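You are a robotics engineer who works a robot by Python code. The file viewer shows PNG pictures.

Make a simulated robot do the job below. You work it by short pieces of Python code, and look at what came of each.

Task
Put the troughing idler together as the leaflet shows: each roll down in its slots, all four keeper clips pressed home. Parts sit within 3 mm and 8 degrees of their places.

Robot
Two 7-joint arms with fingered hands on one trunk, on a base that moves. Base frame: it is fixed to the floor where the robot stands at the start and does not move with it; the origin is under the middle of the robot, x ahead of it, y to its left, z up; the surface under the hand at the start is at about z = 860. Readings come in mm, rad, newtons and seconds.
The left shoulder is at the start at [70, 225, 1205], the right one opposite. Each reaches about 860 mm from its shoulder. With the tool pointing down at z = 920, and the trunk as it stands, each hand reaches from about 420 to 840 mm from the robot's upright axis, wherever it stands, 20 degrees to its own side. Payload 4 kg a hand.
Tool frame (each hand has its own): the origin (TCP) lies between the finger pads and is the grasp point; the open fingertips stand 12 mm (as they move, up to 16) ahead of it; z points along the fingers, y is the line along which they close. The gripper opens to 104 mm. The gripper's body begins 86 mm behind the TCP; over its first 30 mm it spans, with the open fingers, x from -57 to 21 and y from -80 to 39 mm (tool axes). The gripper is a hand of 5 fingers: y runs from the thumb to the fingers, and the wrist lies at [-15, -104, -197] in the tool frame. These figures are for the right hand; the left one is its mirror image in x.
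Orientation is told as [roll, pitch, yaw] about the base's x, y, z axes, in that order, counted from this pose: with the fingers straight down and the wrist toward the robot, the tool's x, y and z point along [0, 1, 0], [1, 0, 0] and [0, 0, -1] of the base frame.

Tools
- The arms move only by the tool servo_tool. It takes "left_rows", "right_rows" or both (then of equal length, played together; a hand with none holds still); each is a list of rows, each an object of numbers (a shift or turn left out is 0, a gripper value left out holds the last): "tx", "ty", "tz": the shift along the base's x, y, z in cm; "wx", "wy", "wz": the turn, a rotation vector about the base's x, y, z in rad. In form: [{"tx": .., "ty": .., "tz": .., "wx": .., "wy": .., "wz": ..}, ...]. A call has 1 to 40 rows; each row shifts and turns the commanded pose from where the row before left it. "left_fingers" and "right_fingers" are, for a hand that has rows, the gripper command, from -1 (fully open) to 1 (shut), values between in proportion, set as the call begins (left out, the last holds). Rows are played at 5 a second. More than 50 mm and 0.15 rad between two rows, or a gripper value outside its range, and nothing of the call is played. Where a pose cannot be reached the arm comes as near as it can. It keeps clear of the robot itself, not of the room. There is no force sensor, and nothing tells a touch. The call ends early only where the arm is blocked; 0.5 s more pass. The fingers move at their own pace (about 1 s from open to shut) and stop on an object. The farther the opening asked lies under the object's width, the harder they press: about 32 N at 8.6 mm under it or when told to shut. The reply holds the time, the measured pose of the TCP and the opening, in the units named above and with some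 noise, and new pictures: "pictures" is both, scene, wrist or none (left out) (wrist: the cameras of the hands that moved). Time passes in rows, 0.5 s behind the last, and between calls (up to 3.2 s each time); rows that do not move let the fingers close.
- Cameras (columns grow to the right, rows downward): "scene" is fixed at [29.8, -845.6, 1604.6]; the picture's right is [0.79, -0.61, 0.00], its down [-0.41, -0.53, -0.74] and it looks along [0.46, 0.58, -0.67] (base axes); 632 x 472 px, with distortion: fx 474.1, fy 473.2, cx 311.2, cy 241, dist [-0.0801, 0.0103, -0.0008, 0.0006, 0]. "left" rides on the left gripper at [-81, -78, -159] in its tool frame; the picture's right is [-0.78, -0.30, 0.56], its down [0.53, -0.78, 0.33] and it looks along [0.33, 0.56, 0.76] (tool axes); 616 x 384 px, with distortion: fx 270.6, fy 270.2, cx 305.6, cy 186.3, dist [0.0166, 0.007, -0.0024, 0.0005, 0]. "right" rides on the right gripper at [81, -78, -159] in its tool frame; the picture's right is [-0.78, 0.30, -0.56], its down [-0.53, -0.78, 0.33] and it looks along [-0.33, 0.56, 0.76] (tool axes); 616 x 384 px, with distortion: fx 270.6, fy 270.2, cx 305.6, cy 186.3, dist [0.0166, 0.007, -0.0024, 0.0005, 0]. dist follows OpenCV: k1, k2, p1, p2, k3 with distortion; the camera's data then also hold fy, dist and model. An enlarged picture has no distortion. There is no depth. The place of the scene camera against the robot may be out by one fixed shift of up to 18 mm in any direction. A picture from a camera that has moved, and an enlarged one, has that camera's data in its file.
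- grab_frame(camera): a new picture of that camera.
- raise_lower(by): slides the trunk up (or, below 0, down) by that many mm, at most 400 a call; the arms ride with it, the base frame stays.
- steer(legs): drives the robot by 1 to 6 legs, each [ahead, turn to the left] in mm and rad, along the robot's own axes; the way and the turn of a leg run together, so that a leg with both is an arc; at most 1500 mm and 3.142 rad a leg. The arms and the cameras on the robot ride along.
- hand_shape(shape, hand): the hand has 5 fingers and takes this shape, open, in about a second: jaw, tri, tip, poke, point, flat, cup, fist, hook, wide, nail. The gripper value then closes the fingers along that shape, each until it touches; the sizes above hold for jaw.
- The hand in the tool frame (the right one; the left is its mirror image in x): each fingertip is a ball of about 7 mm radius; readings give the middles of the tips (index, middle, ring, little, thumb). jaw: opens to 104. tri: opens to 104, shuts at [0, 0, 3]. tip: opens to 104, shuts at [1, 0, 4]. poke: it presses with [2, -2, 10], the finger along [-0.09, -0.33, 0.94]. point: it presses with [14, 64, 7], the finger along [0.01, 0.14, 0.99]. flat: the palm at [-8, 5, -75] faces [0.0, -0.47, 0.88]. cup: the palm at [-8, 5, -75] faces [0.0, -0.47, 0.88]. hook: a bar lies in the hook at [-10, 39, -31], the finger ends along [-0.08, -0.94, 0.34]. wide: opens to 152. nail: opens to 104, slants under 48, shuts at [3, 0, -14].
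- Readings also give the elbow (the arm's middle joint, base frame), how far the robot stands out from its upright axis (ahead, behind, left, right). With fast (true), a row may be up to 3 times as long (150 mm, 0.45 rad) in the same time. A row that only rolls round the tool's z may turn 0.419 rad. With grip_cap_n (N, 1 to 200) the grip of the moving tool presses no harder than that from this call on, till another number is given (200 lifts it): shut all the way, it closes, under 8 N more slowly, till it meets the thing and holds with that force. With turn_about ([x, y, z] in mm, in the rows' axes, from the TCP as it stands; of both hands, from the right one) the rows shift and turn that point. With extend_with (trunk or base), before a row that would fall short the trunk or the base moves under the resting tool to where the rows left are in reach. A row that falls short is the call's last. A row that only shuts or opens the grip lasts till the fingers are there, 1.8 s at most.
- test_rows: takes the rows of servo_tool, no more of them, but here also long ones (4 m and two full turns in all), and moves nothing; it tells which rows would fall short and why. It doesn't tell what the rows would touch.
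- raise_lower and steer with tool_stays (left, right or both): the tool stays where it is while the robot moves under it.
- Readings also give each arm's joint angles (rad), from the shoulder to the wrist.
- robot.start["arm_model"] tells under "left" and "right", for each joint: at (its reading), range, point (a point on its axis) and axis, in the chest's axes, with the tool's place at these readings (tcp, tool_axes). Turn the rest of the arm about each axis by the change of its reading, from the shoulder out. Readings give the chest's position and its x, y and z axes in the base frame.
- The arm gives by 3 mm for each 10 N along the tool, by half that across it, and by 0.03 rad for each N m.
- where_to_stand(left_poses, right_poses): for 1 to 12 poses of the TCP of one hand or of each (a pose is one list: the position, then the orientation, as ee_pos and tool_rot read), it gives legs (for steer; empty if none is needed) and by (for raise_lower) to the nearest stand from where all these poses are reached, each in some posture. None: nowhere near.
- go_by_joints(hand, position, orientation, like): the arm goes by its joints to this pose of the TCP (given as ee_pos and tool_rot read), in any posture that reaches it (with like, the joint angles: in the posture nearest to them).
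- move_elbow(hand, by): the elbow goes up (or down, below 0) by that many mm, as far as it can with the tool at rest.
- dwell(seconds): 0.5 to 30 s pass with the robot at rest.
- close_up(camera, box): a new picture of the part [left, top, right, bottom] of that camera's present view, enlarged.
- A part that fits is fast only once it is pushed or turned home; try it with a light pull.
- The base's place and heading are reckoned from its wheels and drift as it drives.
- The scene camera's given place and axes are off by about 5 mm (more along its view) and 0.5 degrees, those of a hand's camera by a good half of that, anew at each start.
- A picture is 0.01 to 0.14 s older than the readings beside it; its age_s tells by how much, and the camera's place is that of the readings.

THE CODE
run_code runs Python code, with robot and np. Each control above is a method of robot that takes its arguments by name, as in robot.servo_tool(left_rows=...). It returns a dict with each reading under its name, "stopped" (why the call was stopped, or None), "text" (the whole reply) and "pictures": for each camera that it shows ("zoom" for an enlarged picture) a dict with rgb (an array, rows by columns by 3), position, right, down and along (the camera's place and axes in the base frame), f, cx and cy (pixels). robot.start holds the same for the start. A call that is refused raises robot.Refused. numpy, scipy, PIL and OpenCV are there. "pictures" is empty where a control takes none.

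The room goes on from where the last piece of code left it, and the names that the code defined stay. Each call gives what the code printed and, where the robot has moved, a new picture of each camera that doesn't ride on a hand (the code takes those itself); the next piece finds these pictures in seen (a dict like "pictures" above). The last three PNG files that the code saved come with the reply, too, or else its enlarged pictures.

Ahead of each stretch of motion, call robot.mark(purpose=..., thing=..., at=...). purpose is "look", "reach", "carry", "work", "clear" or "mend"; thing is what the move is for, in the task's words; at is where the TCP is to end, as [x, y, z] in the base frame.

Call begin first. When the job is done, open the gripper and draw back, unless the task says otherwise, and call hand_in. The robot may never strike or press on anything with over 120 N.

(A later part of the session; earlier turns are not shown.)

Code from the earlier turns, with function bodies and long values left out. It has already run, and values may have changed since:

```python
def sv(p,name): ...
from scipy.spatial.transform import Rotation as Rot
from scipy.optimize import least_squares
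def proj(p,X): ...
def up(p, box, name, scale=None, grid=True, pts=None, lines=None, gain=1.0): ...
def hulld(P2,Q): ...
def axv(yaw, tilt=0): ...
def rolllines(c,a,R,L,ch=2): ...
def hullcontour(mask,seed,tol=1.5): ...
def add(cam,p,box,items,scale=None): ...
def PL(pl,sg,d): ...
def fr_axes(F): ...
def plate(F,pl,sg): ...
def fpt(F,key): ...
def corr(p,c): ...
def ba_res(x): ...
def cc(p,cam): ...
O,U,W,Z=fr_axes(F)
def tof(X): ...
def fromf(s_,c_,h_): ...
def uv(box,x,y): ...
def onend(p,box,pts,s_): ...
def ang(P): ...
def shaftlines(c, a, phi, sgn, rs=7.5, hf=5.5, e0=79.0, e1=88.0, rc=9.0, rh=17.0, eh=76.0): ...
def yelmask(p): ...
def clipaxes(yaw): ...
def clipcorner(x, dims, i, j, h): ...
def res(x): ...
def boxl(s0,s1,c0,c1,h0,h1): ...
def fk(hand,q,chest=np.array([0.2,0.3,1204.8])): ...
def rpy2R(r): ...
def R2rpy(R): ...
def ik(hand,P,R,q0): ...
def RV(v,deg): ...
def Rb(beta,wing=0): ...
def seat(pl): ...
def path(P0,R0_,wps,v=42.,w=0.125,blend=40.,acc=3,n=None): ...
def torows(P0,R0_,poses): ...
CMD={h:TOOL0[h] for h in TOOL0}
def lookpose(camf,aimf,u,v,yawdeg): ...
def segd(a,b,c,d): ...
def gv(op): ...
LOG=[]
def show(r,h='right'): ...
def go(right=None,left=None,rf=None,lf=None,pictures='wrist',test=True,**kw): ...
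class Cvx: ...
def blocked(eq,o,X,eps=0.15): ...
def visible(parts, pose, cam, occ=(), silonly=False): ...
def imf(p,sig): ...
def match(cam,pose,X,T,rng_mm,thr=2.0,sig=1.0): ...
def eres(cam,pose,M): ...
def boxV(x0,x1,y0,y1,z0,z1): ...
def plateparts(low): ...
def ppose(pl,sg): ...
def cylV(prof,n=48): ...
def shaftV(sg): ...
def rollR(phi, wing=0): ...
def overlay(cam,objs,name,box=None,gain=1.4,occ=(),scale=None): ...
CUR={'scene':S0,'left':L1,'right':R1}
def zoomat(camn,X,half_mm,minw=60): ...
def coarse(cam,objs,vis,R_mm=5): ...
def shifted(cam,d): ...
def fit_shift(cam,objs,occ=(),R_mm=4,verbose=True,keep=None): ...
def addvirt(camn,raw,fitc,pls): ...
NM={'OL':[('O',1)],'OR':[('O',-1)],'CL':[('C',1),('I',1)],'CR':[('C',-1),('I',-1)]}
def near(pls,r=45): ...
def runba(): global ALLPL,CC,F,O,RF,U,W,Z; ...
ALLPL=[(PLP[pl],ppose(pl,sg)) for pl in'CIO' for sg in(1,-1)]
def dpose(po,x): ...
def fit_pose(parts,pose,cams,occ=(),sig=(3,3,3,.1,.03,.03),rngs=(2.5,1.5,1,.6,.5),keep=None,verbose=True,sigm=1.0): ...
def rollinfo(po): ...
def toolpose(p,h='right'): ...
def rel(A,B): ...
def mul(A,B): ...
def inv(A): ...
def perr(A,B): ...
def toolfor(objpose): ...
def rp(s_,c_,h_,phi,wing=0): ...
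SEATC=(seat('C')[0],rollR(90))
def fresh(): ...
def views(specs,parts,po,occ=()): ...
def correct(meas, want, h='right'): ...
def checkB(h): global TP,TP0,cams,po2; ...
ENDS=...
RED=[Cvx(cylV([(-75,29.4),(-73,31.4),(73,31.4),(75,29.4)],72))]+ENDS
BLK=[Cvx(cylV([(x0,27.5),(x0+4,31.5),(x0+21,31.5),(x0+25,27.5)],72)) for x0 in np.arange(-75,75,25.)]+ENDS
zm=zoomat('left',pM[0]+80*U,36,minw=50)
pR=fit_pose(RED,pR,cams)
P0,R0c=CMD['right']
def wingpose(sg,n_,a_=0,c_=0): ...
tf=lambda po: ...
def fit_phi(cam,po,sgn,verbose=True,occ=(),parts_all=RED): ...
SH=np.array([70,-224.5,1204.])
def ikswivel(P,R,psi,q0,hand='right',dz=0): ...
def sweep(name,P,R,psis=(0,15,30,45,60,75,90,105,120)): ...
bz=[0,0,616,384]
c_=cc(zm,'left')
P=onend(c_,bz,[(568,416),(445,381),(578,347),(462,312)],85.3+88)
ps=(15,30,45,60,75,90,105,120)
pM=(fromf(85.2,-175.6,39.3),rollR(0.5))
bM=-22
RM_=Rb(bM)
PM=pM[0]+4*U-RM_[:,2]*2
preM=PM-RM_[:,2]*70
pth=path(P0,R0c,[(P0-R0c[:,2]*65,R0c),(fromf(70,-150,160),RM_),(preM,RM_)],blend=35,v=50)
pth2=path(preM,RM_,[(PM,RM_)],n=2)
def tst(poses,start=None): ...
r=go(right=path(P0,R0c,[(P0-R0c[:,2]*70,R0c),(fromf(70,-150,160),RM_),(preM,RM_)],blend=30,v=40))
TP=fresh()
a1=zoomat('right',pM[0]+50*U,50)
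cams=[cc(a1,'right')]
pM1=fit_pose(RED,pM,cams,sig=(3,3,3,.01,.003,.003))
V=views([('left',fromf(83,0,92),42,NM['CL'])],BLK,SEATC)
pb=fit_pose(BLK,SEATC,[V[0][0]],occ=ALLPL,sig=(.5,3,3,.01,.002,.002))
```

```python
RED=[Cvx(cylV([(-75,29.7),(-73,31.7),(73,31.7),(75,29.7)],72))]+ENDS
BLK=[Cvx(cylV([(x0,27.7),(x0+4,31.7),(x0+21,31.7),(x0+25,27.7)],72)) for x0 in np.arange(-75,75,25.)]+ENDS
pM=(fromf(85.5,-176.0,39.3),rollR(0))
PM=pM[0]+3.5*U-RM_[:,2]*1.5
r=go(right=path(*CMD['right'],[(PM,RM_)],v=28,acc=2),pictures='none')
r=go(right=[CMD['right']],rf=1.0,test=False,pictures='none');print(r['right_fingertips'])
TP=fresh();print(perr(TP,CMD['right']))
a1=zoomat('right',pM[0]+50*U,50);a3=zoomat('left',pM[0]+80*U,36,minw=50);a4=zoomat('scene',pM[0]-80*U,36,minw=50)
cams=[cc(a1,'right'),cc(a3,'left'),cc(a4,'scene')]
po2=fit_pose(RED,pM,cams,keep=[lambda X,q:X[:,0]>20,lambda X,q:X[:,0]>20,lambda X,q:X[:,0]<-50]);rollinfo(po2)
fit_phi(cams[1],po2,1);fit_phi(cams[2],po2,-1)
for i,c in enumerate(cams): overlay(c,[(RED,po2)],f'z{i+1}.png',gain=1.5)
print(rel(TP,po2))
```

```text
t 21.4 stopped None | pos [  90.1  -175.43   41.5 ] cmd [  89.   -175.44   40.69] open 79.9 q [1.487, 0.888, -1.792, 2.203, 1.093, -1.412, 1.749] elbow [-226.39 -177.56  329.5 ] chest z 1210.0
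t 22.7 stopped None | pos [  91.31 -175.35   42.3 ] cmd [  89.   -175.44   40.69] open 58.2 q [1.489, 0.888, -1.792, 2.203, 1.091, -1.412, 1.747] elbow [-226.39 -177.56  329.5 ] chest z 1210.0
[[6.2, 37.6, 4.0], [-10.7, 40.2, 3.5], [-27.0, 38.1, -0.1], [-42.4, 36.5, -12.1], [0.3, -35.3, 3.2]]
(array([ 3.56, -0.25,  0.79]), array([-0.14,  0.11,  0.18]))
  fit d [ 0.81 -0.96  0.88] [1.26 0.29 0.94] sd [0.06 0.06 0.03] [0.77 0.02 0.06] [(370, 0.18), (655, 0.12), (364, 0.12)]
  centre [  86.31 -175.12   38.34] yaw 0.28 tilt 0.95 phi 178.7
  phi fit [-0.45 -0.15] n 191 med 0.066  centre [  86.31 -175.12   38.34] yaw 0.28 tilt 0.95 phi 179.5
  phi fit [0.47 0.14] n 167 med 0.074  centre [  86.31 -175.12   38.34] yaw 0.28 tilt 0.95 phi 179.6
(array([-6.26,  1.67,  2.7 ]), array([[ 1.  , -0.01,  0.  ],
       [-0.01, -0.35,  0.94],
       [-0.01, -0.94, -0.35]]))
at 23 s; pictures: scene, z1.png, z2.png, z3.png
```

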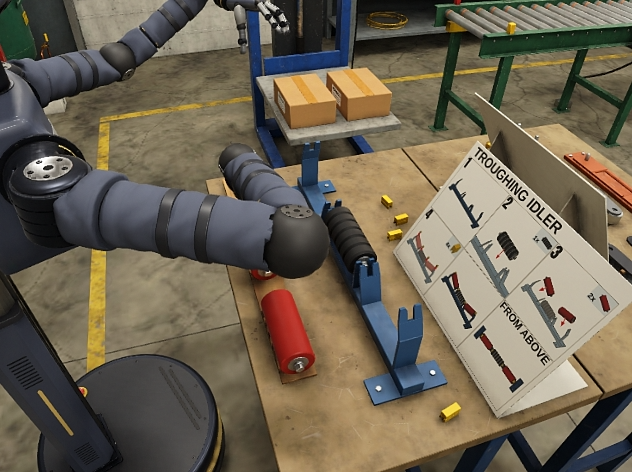

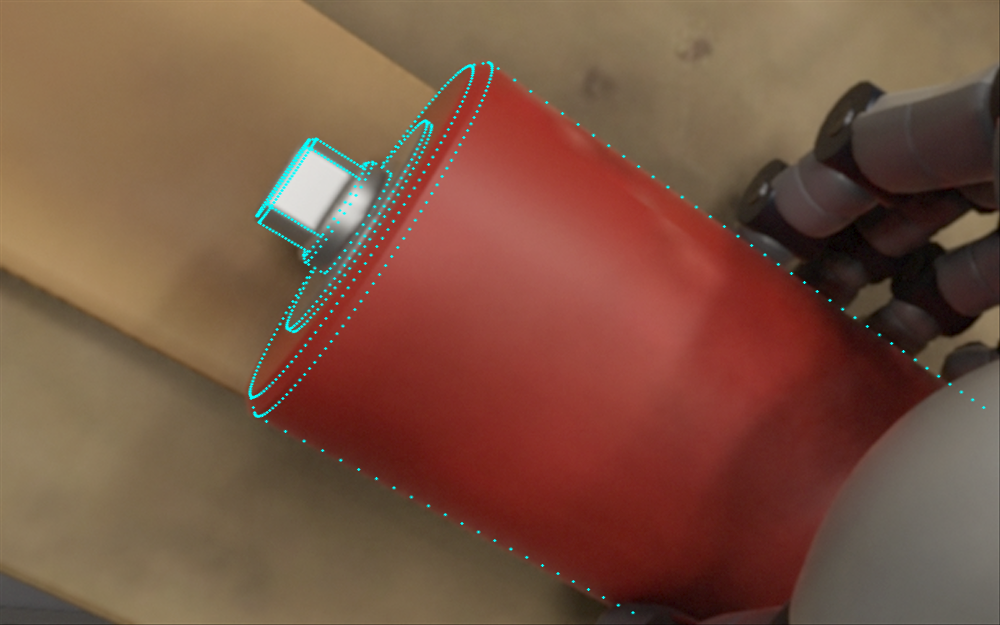

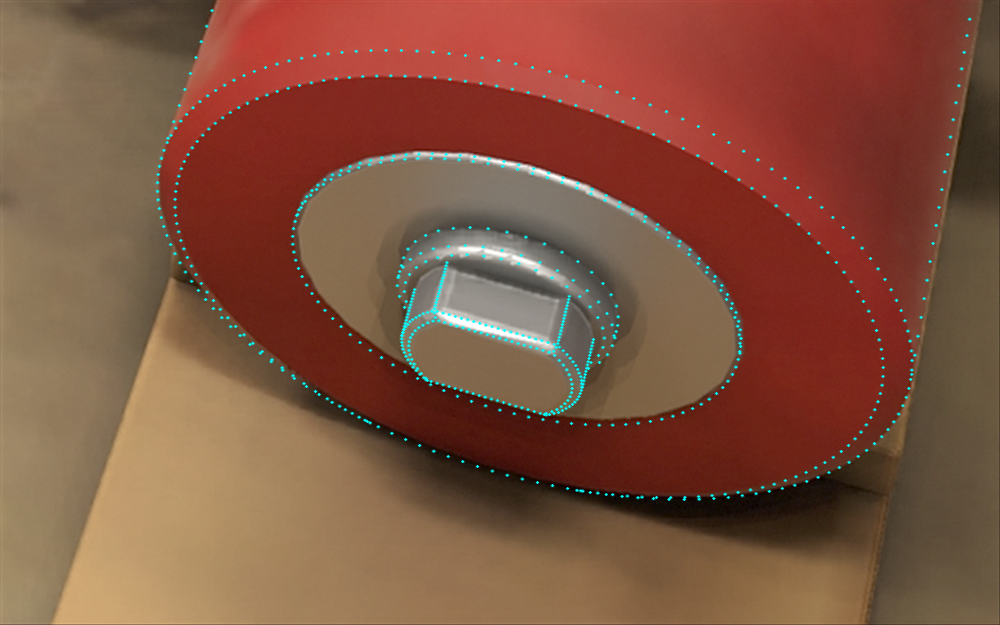

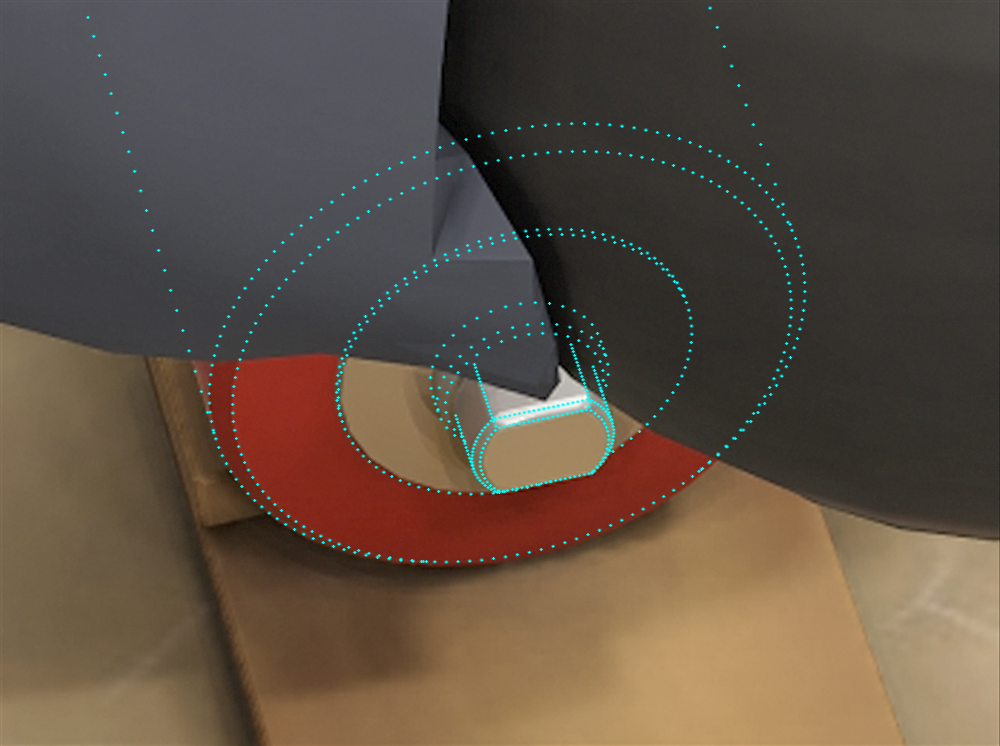

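```python
po2=(po2[0],rollR(-0.5))
GR=rel(TP,po2);tf=toolfor
VAR=dict(
 c=[tf((pM[0]+Z*70,rollR(8))),tf((fromf(160,-70,180),rollR(30,1))),tf(wingpose(1,62)),tf(wingpose(1,34))],
 d=[tf((pM[0]+Z*55,rollR(6))),tf((fromf(130,-105,135),rollR(65,1))),tf(wingpose(1,62,0,-30)),tf(wingpose(1,58)),tf(wingpose(1,34))],
 e=[tf((pM[0]+Z*55,rollR(6))),tf((fromf(150,-90,150),rollR(45,1))),tf(wingpose(1,62,0,-25)),tf(wingpose(1,58)),tf(wingpose(1,34))])
for nm,wp in VAR.items():
    p3=path(*CMD['right'],wp,v=36,w=.11,blend=25);print(nm,len(p3),tst(p3+[tf(wingpose(1,15)),tf(wingpose(1,-2))]))
```

```text
c 20 every row is in reach
d 20 every row is in reach
e 20 every row is in reach
at 23 s; pictures: scene
```

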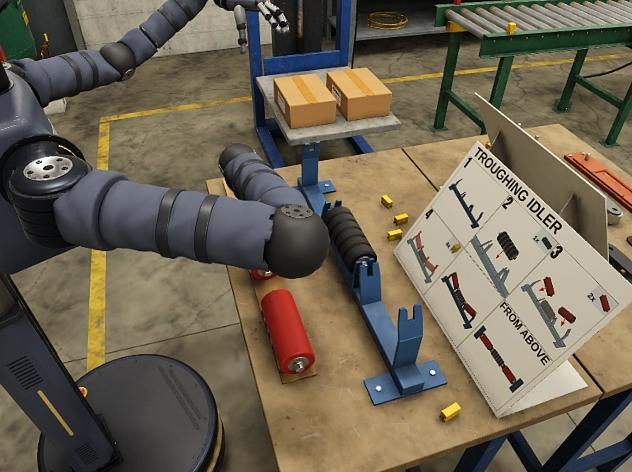

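```python
def mind(pts,objs):
    best=1e9
    for parts,(P,R) in objs:
        X=(pts-P)@R
        for c in parts: best=min(best,(X@c.eq[:,:3].T+c.eq[:,3]).max(1).min())
    return best
RPTS=np.vstack([c.P[::6] for c in RED])
def clear_path(poses,pts,objs): return np.round([mind(pts@mul(p,GR)[1].T+mul(p,GR)[0],objs) for p in poses])
p3=path(*CMD['right'],VAR['e'],v=36,w=.11,blend=25)
cl=clear_path(p3,RPTS,ALLPL+[(BLK,SEATC)]);print(cl);assert cl.min()>=3
robot.mark(purpose='carry',thing='red wing roll',at=list(tf(wingpose(1,0))[0]))
r=go(right=p3,pictures='none');print(r['right_fingertips'])
TP=fresh();print(perr(TP,CMD['right']));sv(CUR['right'],'z1.png');sv(CUR['left'],'z2.png')
```

```text
[115. 113. 108.  97.  86.  76.  65.  54.  43.  35.  31.  23.  17.  13.  10.  11.  11.   6.   6.   5.]
t 27.8 stopped None | pos [179.74  -3.62 156.5 ] cmd [179.76  -3.13 155.84] open 48.0 q [0.974, 0.525, -1.578, 1.861, -0.815, -1.857, 1.995] elbow [-129.75 -194.52  181.3 ] chest z 1203.6
[[5.6, 35.2, 3.4], [-10.5, 36.0, 3.5], [-27.0, 35.4, 1.0], [-41.7, 32.2, -12.6], [1.2, -36.0, 2.9]]
(array([2.07, 1.09, 0.32]), array([ 0.05, -0.18, -0.03]))
at 28 s; pictures: scene, z1.png, z2.png
```

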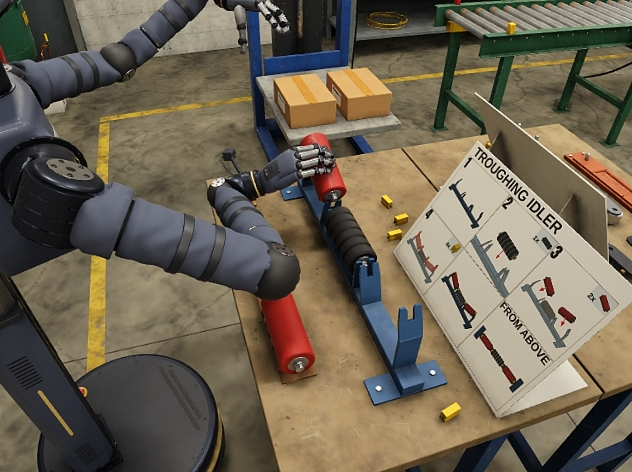

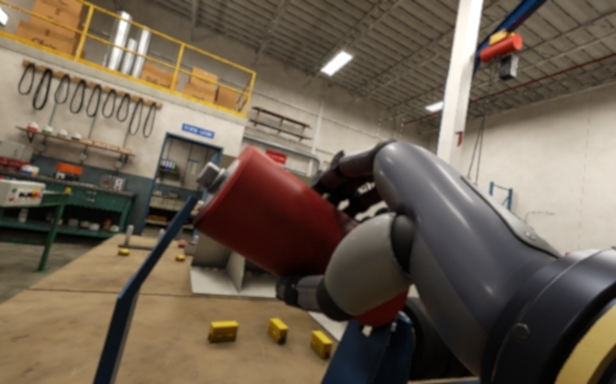

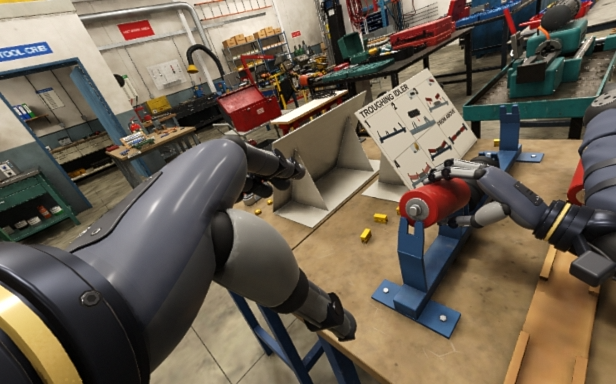

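```python
def winginfo(po,sg):
    P,a,n=seat(sg);d=po[0]-P;ax=po[1][:,0]*np.sign(po[1][:,0]@a);zf=po[1][:,2]
    print('  wing: axial %.2f cross %.2f up %.2f | yaw %.2f tilt %.2f phi %.1f | +end c %.2f n %.2f ; -end c %.2f n %.2f'%(d@a,d@W,d@n,np.degrees(-ax@W),np.degrees(ax@n),np.degrees(np.arctan2(zf@n,zf@W))%180,(d+83*ax)@W,(d+83*ax)@n,(d-83*ax)@W,(d-83*ax)@n))
FIXED=[(BLK,SEATC)]
def checkW(sg,po,save=True):
    P,a,n=seat(sg);mid=(po[0]+P)/2+n*4
    Lp=[('O',1)] if sg>0 else [('I',-1),('C',-1)];Rp=[('I',1),('C',1)] if sg>0 else [('O',-1)]
    V=views([('right',mid+70*a,48,Lp),('left',mid+83*a,48,Lp),('scene',mid-83*a,48,Rp)],RED,po,occ=FIXED)
    cams=[v[0] for v in V]
    p2=fit_pose(RED,po,cams,occ=ALLPL+FIXED,keep=[lambda X,q:X[:,0]>20,lambda X,q:X[:,0]>20,lambda X,q:X[:,0]<-40]);winginfo(p2,sg)
    for c,s_ in((cams[1],1),(cams[2],-1)):
        try: winginfo(fit_phi(c,p2,s_,verbose=False,occ=ALLPL+FIXED),sg)
        except Exception as e: print('phi fail')
    for i,c in enumerate(cams): overlay(c,[(RED,p2)]+ALLPL,f'z{i+1}.png',gain=1.7,occ=FIXED)
    return p2,V
po=mul(TP,GR);winginfo(po,1)
po2,V=checkW(1,po)
```

```text
wing: axial 2.05 cross 1.09 up 33.61 | yaw -0.05 tilt -0.17 phi 90.0 | +end c 1.15 n 33.36 ; -end c 1.02 n 33.86
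right  shift px [-12.9   -6.47] n 196 med mm 0.186
left  shift px [ 2.51 -2.32] n 355 med mm 0.133
scene  shift px [ 0.03 -0.18] n 341 med mm 0.113
  fit d [0.36 0.45 0.52] [2.42 0.23 0.22] sd [0.08 0.08 0.11] [1.19 0.08 0.07] [(286, 0.2), (237, 0.18), (213, 0.16)]
  wing: axial 2.42 cross 0.64 up 34.13 | yaw 0.18 tilt -0.40 phi 87.5 | +end c 0.38 n 33.55 ; -end c 0.90 n 34.70
  wing: axial 2.42 cross 0.64 up 34.13 | yaw 0.18 tilt -0.40 phi 88.0 | +end c 0.38 n 33.55 ; -end c 0.90 n 34.70
  wing: axial 2.42 cross 0.64 up 34.13 | yaw 0.18 tilt -0.40 phi 87.8 | +end c 0.38 n 33.55 ; -end c 0.90 n 34.70
at 28 s; pictures: z1.png, z2.png, z3.png
```

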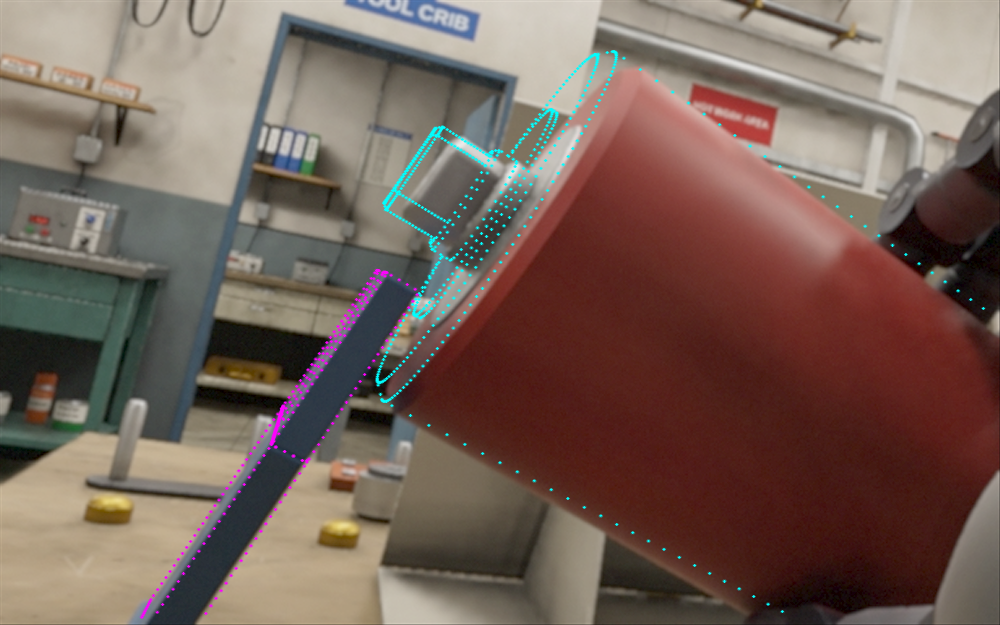

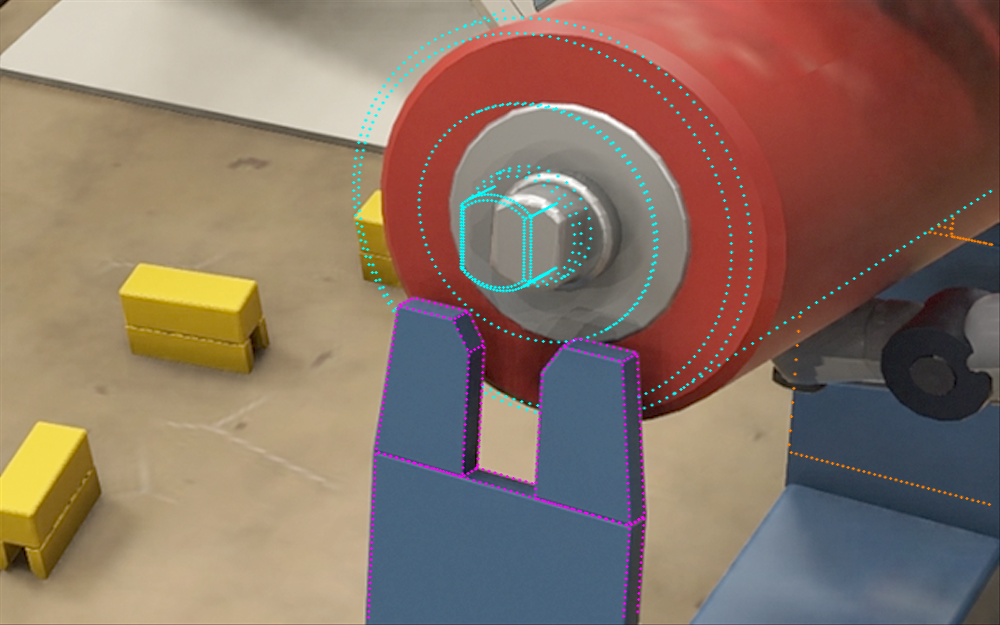

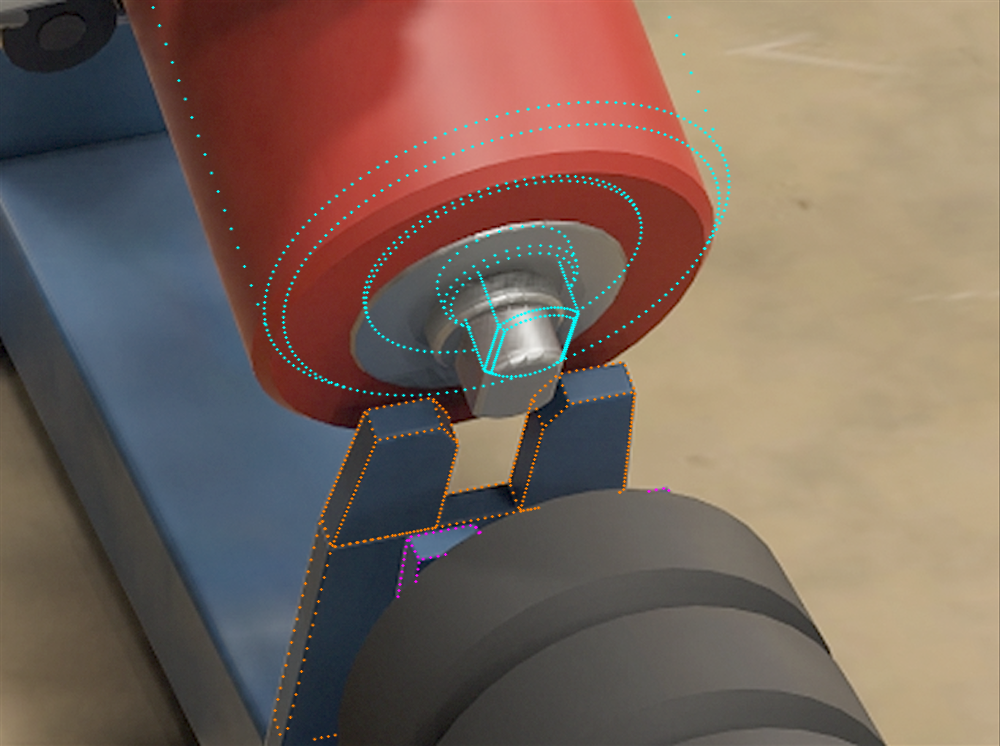

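```python
def coarse_pose(parts,po,cams,keep,occ=(),R_mm=8,sig=(6,6,6,.02,.04,.04)):
    obs=[]
    for c,k in zip(cams,keep):
        X,T=visible(parts,po,c,occ)
        if k is not None: m=k(X,proj(c,X@po[1].T+po[0]));X,T=X[m],T[m]
        d=coarse(c,[(parts,po)],[(X,T)],R_mm);Xm=X.mean(0);Xw=po[1]@Xm+po[0]
        obs.append((c,Xm,proj(c,Xw)[0]+d,(Xw-c['position'])@c['along']/c['f']))
    s=least_squares(lambda x:np.r_[np.concatenate([(proj(c,dpose(po,x)[1]@X+dpose(po,x)[0])[0]-q)*w for c,X,q,w in obs]),x/np.array(sig)*.5],np.zeros(6),x_scale=[1,1,1,.02,.01,.01])
    print('  coarse',s.x[:3],np.degrees(s.x[3:]),'res',s.fun[:-6]);return dpose(po,s.x)
def checkW(sg,po,V=None):
    P,a,n=seat(sg);mid=(po[0]+P)/2+n*4
    Lp=[('O',1)] if sg>0 else [('I',-1),('C',-1)];Rp=[('I',1),('C',1)] if sg>0 else [('O',-1)]
    if V is None: V=views([('right',mid+70*a,48,Lp),('left',mid+83*a,48,Lp),('scene',mid-83*a,48,Rp)],RED,po,occ=FIXED)
    cams=[v[0] for v in V];kp=[lambda X,q:X[:,0]>20,lambda X,q:X[:,0]>20,lambda X,q:X[:,0]<-40]
    p1=coarse_pose(RED,po,cams,kp,occ=ALLPL+FIXED)
    p2=fit_pose(RED,p1,cams,occ=ALLPL+FIXED,keep=kp,rngs=(1.5,1,.6,.5));winginfo(p2,sg)
    for c,s_ in((cams[1],1),(cams[2],-1)):
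        try: winginfo(fit_phi(c,p2,s_,verbose=False,occ=ALLPL+FIXED),sg)
        except Exception as e: print('phi fail')
    for i,c in enumerate(cams): overlay(c,[(RED,p2)]+ALLPL,f'z{i+1}.png',gain=1.7,occ=FIXED)
    return p2,V
po2,V=checkW(1,po,V)
```

```text
coarse [-2.43  3.15 -2.31] [-0.07 -1.78  0.82] res [ 0.18 -0.05 -0.09  0.16 -0.02 -0.07]
  fit d [0.04 0.03 0.09] [-0.93  0.17  0.03] sd [0.05 0.03 0.05] [0.68 0.04 0.03] [(471, 0.19), (648, 0.14), (618, 0.08)]
  wing: axial -0.35 cross -2.09 up 31.40 | yaw 0.80 tilt 1.43 phi 90.9 | +end c -3.25 n 33.47 ; -end c -0.93 n 29.32
  wing: axial -0.35 cross -2.09 up 31.40 | yaw 0.80 tilt 1.43 phi 91.2 | +end c -3.25 n 33.47 ; -end c -0.93 n 29.32
  wing: axial -0.35 cross -2.09 up 31.40 | yaw 0.80 tilt 1.43 phi 90.3 | +end c -3.25 n 33.47 ; -end c -0.93 n 29.32
at 28 s; pictures: z1.png, z2.png, z3.png
```

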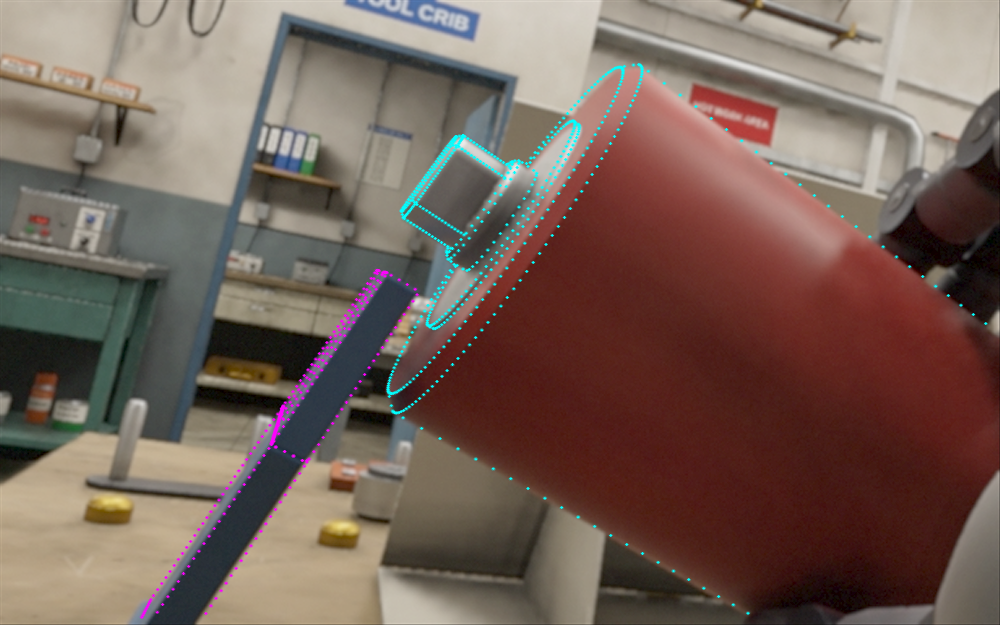

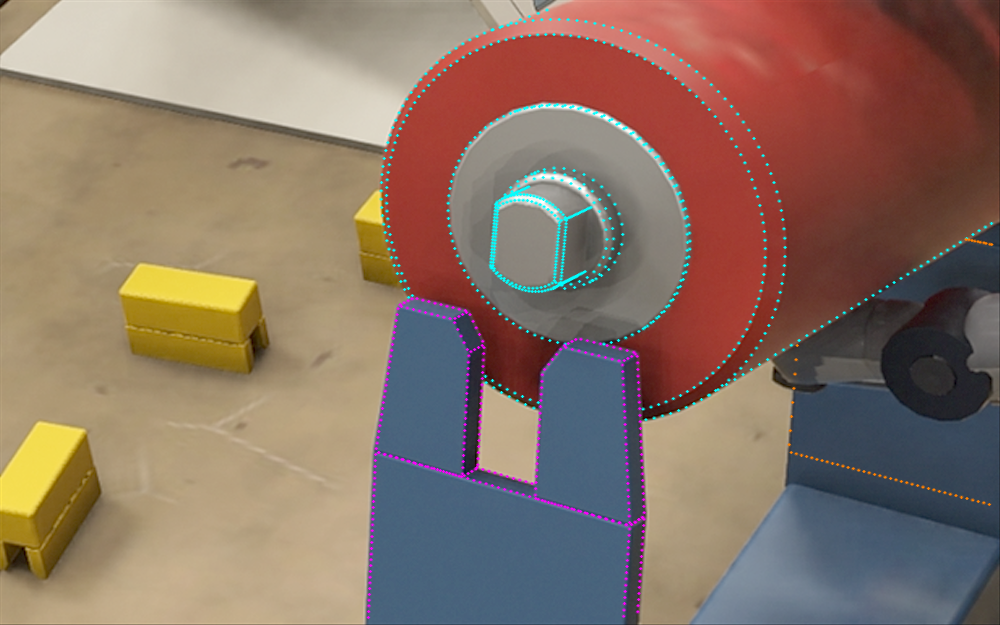

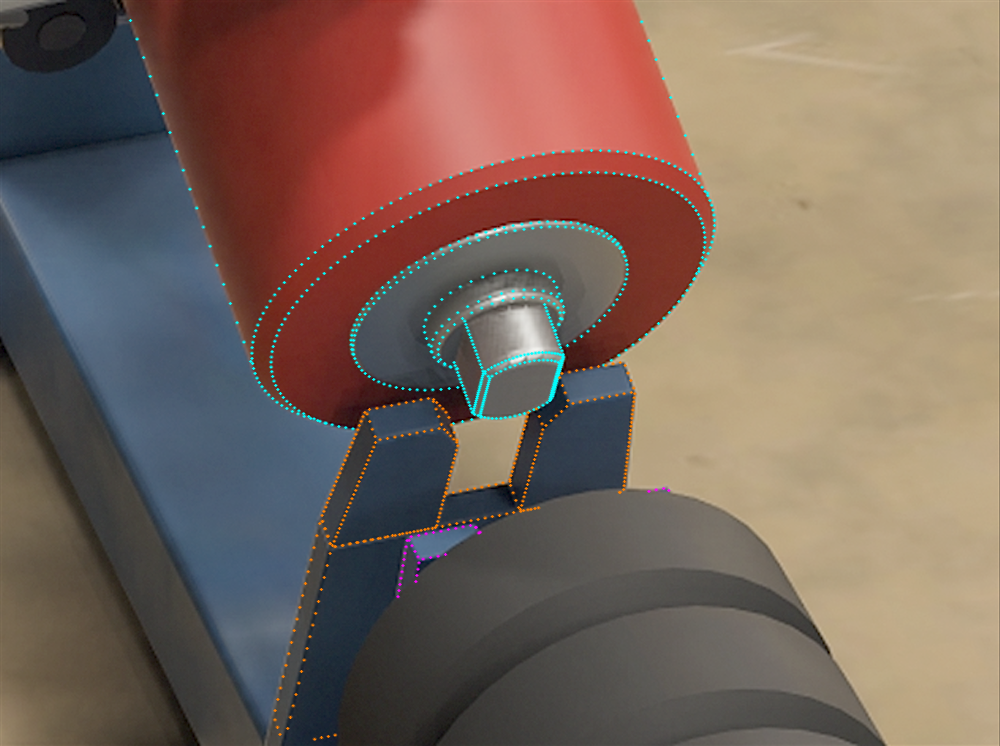

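```python
def partial(meas,want,g):
    rv=Rot.from_matrix(want[1]@meas[1].T).as_rotvec();return want[0],Rot.from_rotvec(rv*g).as_matrix()@meas[1]
def stepW(sg,n_,g=0.8,rows=3,a_=0):
    global TP,po2,V
    want=partial(po2,wingpose(sg,n_,a_),g)
    r=go(right=path(*CMD['right'],[correct(po2,want)],n=rows),pictures='none')
    TP0=TP;TP=fresh();print(perr(TP,CMD['right']),r['right_fingertips'])
    po=mul(TP,rel(TP0,po2));winginfo(po,sg)
    po2,V=checkW(sg,po)
stepW(1,23)
```

```text
t 28.9 stopped None | pos [182.36  -0.66 149.4 ] cmd [183.04  -0.94 147.97] open 48.0 q [0.897, 0.506, -1.487, 1.836, -0.86, -1.803, 1.941] elbow [-127.97 -203.11  162.4 ] chest z 1203.5
(array([ 0.86,  0.43, -0.22]), array([ 0.1 ,  0.16, -0.29])) [[5.6, 35.2, 3.4], [-10.5, 36.0, 3.5], [-27.0, 35.4, 1.0], [-41.7, 32.2, -12.6], [1.2, -36.0, 2.9]]
  wing: axial -1.28 cross -0.71 up 22.91 | yaw -0.10 tilt 0.64 phi 90.2 | +end c -0.57 n 23.85 ; -end c -0.85 n 21.98
right  shift px [-8.11 -0.06] n 248 med mm 0.078
left  shift px [ 2.68 -2.26] n 362 med mm 0.177
scene  shift px [ 0.06 -0.61] n 322 med mm 0.124
  coarse [ 1.82 -0.93  0.53] [ 0.   -0.2   0.16] res [ 0.02  0.01 -0.    0.   -0.01 -0.  ]
  fit d [-0.21 -0.03 -0.05] [ 0.35  0.03 -0.14] sd [0.05 0.04 0.05] [0.67 0.04 0.03] [(485, 0.16), (625, 0.13), (595, 0.08)]
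  wing: axial 0.32 cross 0.25 up 23.41 | yaw -0.08 tilt 0.82 phi 89.9 | +end c 0.36 n 24.59 ; -end c 0.14 n 22.23
  wing: axial 0.32 cross 0.25 up 23.41 | yaw -0.08 tilt 0.82 phi 90.1 | +end c 0.36 n 24.59 ; -end c 0.14 n 22.23
  wing: axial 0.32 cross 0.25 up 23.41 | yaw -0.08 tilt 0.82 phi 89.5 | +end c 0.36 n 24.59 ; -end c 0.14 n 22.23
at 29 s; pictures: scene, z1.png, z2.png, z3.png
```

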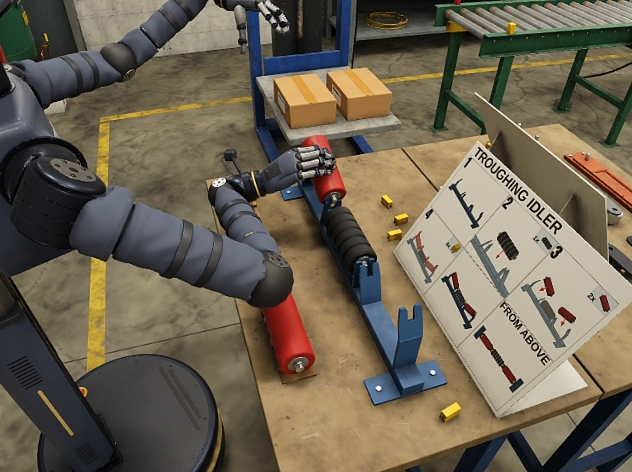

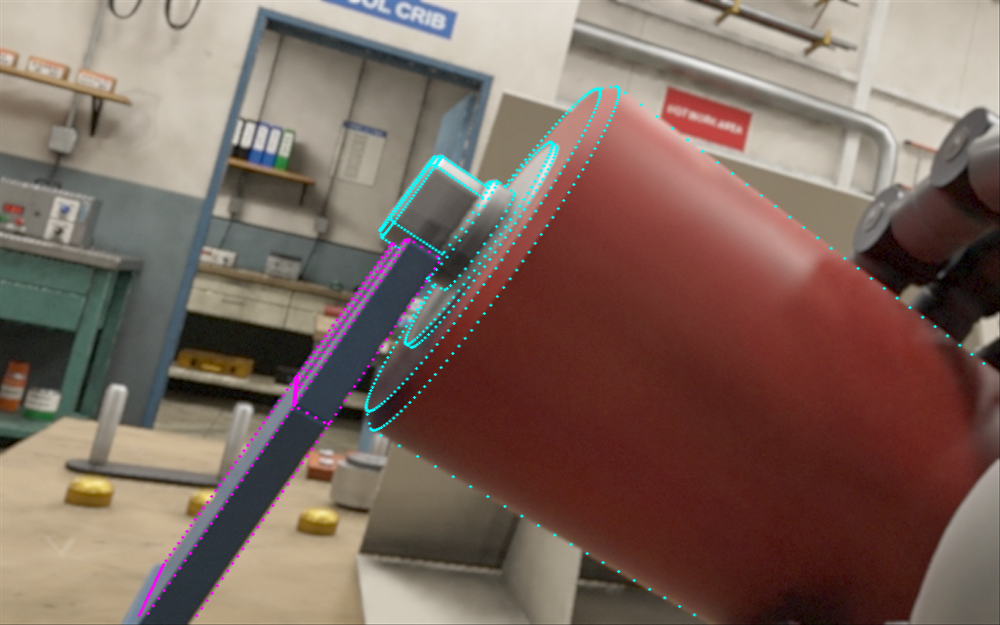

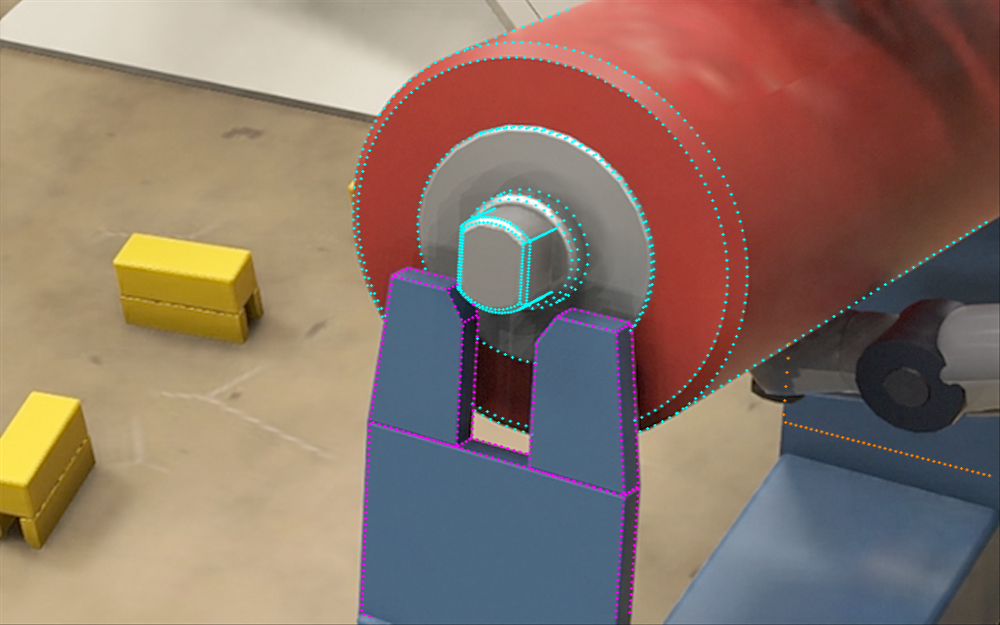

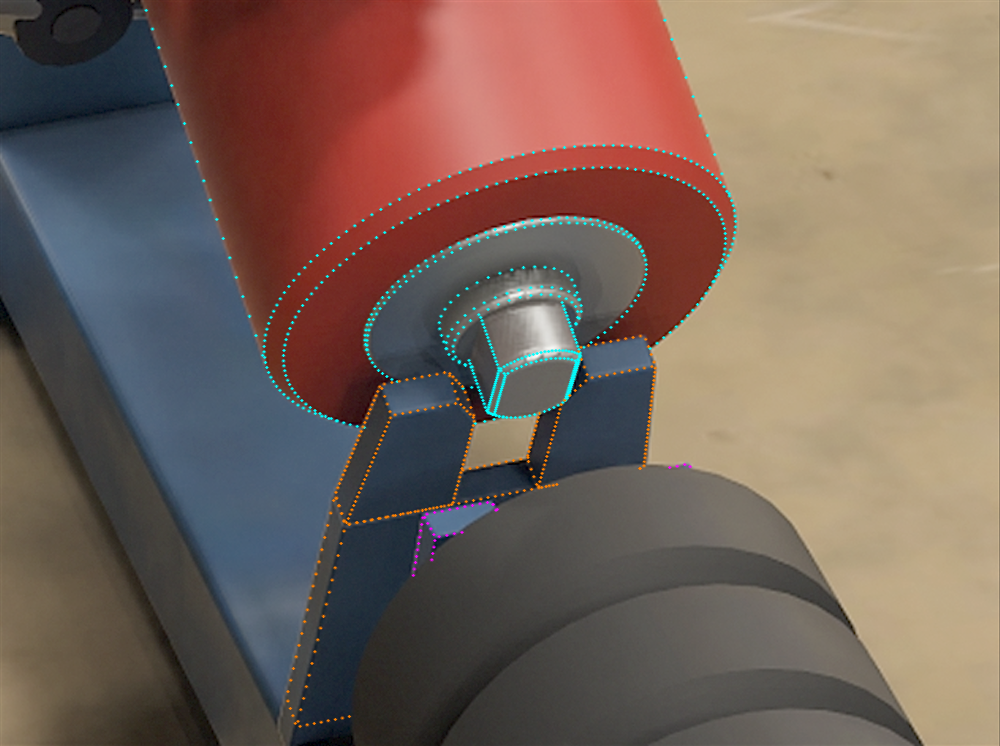

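```python
Ts=correct(po2,wingpose(1,0));q=np.array(LOG[-1]['right_joint angles'])
for psi in(75,70,65,60,55,50,45,40):
    q,m,el,e=ikswivel(*Ts,psi,q);wr=fk('right',q)[2][5]
    print(psi,round(q[5],2),np.round(tof(el)),round(min(segd(el,wr,pR[0]-75*U,pR[0]+75*U),segd(SH,el,pR[0]-75*U,pR[0]+75*U))-32-50))
stepW(1,12,g=0.6,rows=3)
```

```text
75 -1.83 [-118. -199.  165.] 36
70 -1.77 [-121. -211.  149.] 26
65 -1.72 [-124. -224.  134.] 19
60 -1.66 [-125. -238.  119.] 15
55 -1.6 [-124. -253.  105.] 15
50 -1.54 [-122. -268.   91.] 18
45 -1.48 [-119. -284.   79.] 25
40 -1.41 [-114. -300.   68.] 34
t 29.9 stopped None | pos [186.1   -2.92 138.6 ] cmd [186.67  -1.2  137.09] open 47.9 q [0.836, 0.483, -1.44, 1.799, -0.916, -1.77, 1.934] elbow [-127.64 -212.42  150.1 ] chest z 1203.9
(array([ 0.85, -1.02,  0.22]), array([-0.11,  0.6 , -0.38])) [[5.5, 36.0, 3.3], [-12.1, 36.2, 4.2], [-28.4, 34.4, -0.2], [-43.6, 32.2, -11.2], [3.6, -35.4, 3.2]]
  wing: axial 0.15 cross -1.45 up 12.37 | yaw -0.04 tilt 0.77 phi 90.2 | +end c -1.38 n 13.49 ; -end c -1.51 n 11.25
right  shift px [-8.74  1.26] n 229 med mm 0.084
left  shift px [ 2.71 -2.31] n 374 med mm 0.125
scene  shift px [-0.06  0.14] n 300 med mm 0.129
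  coarse [-0.01 -1.17  2.22] [ 0.06 -3.83 -0.44] res [-0.    0.15  0.03 -0.04 -0.02 -0.12]
  fit d [ 0.85 -0.41 -1.59] [ 0.16 -0.91  0.52] sd [0.04 0.04 0.06] [0.72 0.04 0.03] [(449, 0.13), (597, 0.13), (514, 0.09)]
  wing: axial 1.08 cross 0.14 up 13.07 | yaw 0.05 tilt 5.51 phi 90.0 | +end c 0.07 n 21.05 ; -end c 0.20 n 5.09
  wing: axial 1.08 cross 0.14 up 13.07 | yaw 0.05 tilt 5.51 phi 89.7 | +end c 0.07 n 21.05 ; -end c 0.20 n 5.09
  wing: axial 1.08 cross 0.14 up 13.07 | yaw 0.05 tilt 5.51 phi 89.5 | +end c 0.07 n 21.05 ; -end c 0.20 n 5.09
at 30 s; pictures: scene, z1.png, z2.png, z3.png
```

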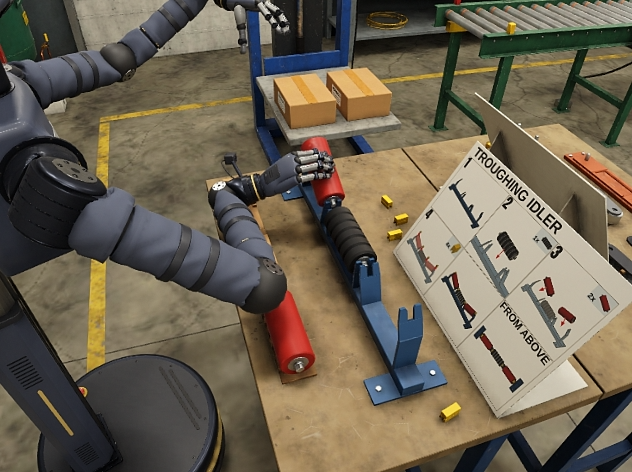

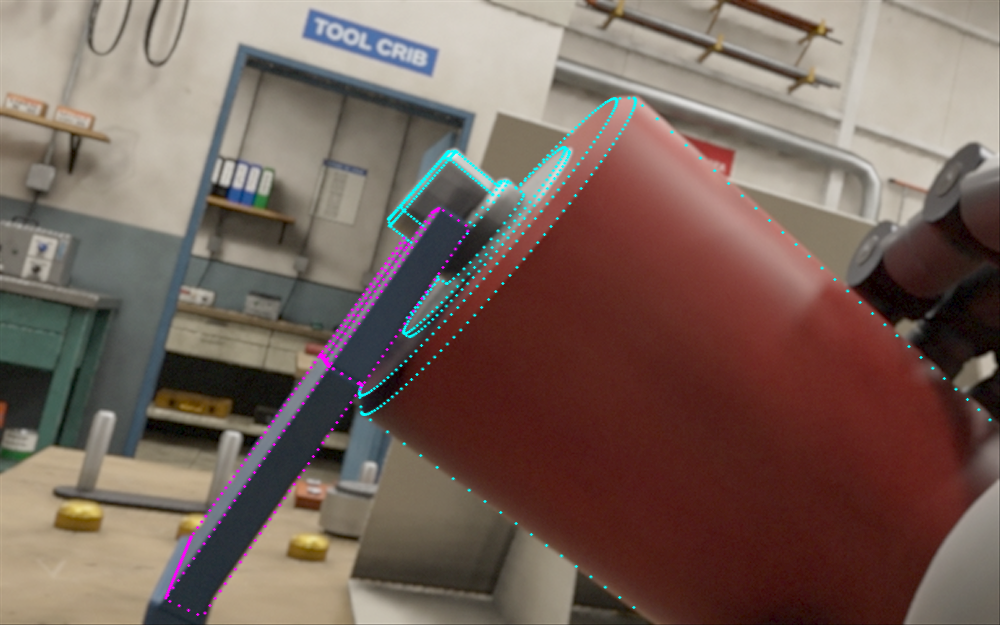

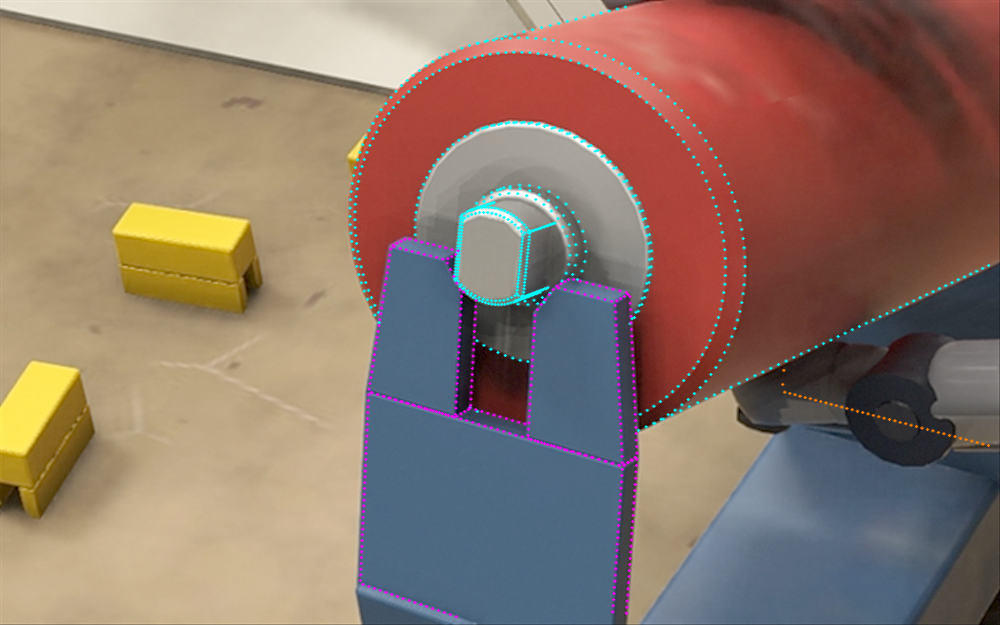

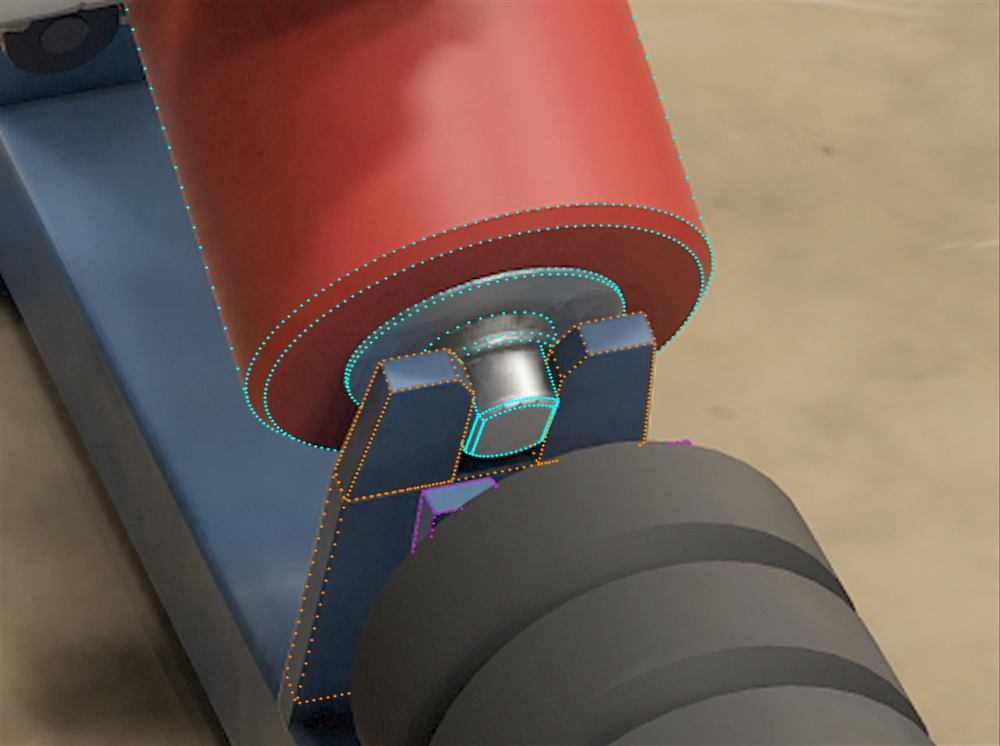

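```python
def nudgeW(sg,a_=0,n_=0,c_=0,tilt=0,rows=2):
    global TP,po2,V
    P,a,n=seat(sg)
    r=go(right=path(*CMD['right'],[(CMD['right'][0]+a*a_+n*n_+W*c_,RV(W,tilt)@CMD['right'][1])],n=rows),pictures='none')
    TP0=TP;TP=fresh();print(perr(TP,CMD['right']),r['right_fingertips'])
    po=mul(TP,rel(TP0,po2));winginfo(po,sg)
    po2,V=checkW(sg,po)
robot.mark(purpose='work',thing='red wing roll',at=list(tf(wingpose(1,0))[0]))
nudgeW(1,a_=-1.9)
```

```text
t 30.8 stopped None | pos [187.3  -0.6 133.8] cmd [184.88  -1.2  136.44] open 47.8 q [0.833, 0.487, -1.443, 1.799, -0.915, -1.766, 1.936] elbow [-125.41 -213.59  146.  ] chest z 1205.7
(array([ 2.33, -0.49, -2.63]), array([ 0.24,  0.19, -0.21])) [[6.3, 35.7, 4.5], [-10.6, 35.4, 4.2], [-27.2, 34.5, -0.7], [-43.6, 32.2, -11.2], [0.2, -35.0, 3.8]]
  wing: axial -0.41 cross 0.66 up 9.91 | yaw 0.05 tilt 5.09 phi 89.6 | +end c 0.60 n 17.29 ; -end c 0.73 n 2.54
right  shift px [-3.56  0.93] n 228 med mm 0.092
left  shift px [ 3.99 -6.26] n 377 med mm 0.172
scene  shift px [ 0.15 -0.36] n 291 med mm 0.161
  coarse [ 0.8   0.92 -1.1 ] [-0.18  3.73  0.01] res [ 0.23 -0.29 -0.13  0.32  0.03  0.13]
  fit d [-1.01 -0.12  0.03] [ 0.5   0.08 -0.06] sd [0.04 0.04 0.05] [0.72 0.04 0.03] [(438, 0.11), (561, 0.13), (528, 0.09)]
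  wing: axial -0.52 cross -0.13 up 8.91 | yaw 0.02 tilt 1.29 phi 89.3 | +end c -0.16 n 10.78 ; -end c -0.11 n 7.03
  wing: axial -0.52 cross -0.13 up 8.91 | yaw 0.02 tilt 1.29 phi 88.6 | +end c -0.16 n 10.78 ; -end c -0.11 n 7.03
  wing: axial -0.52 cross -0.13 up 8.91 | yaw 0.02 tilt 1.29 phi 90.0 | +end c -0.16 n 10.78 ; -end c -0.11 n 7.03
at 31 s; pictures: scene, z1.png, z2.png, z3.png
```

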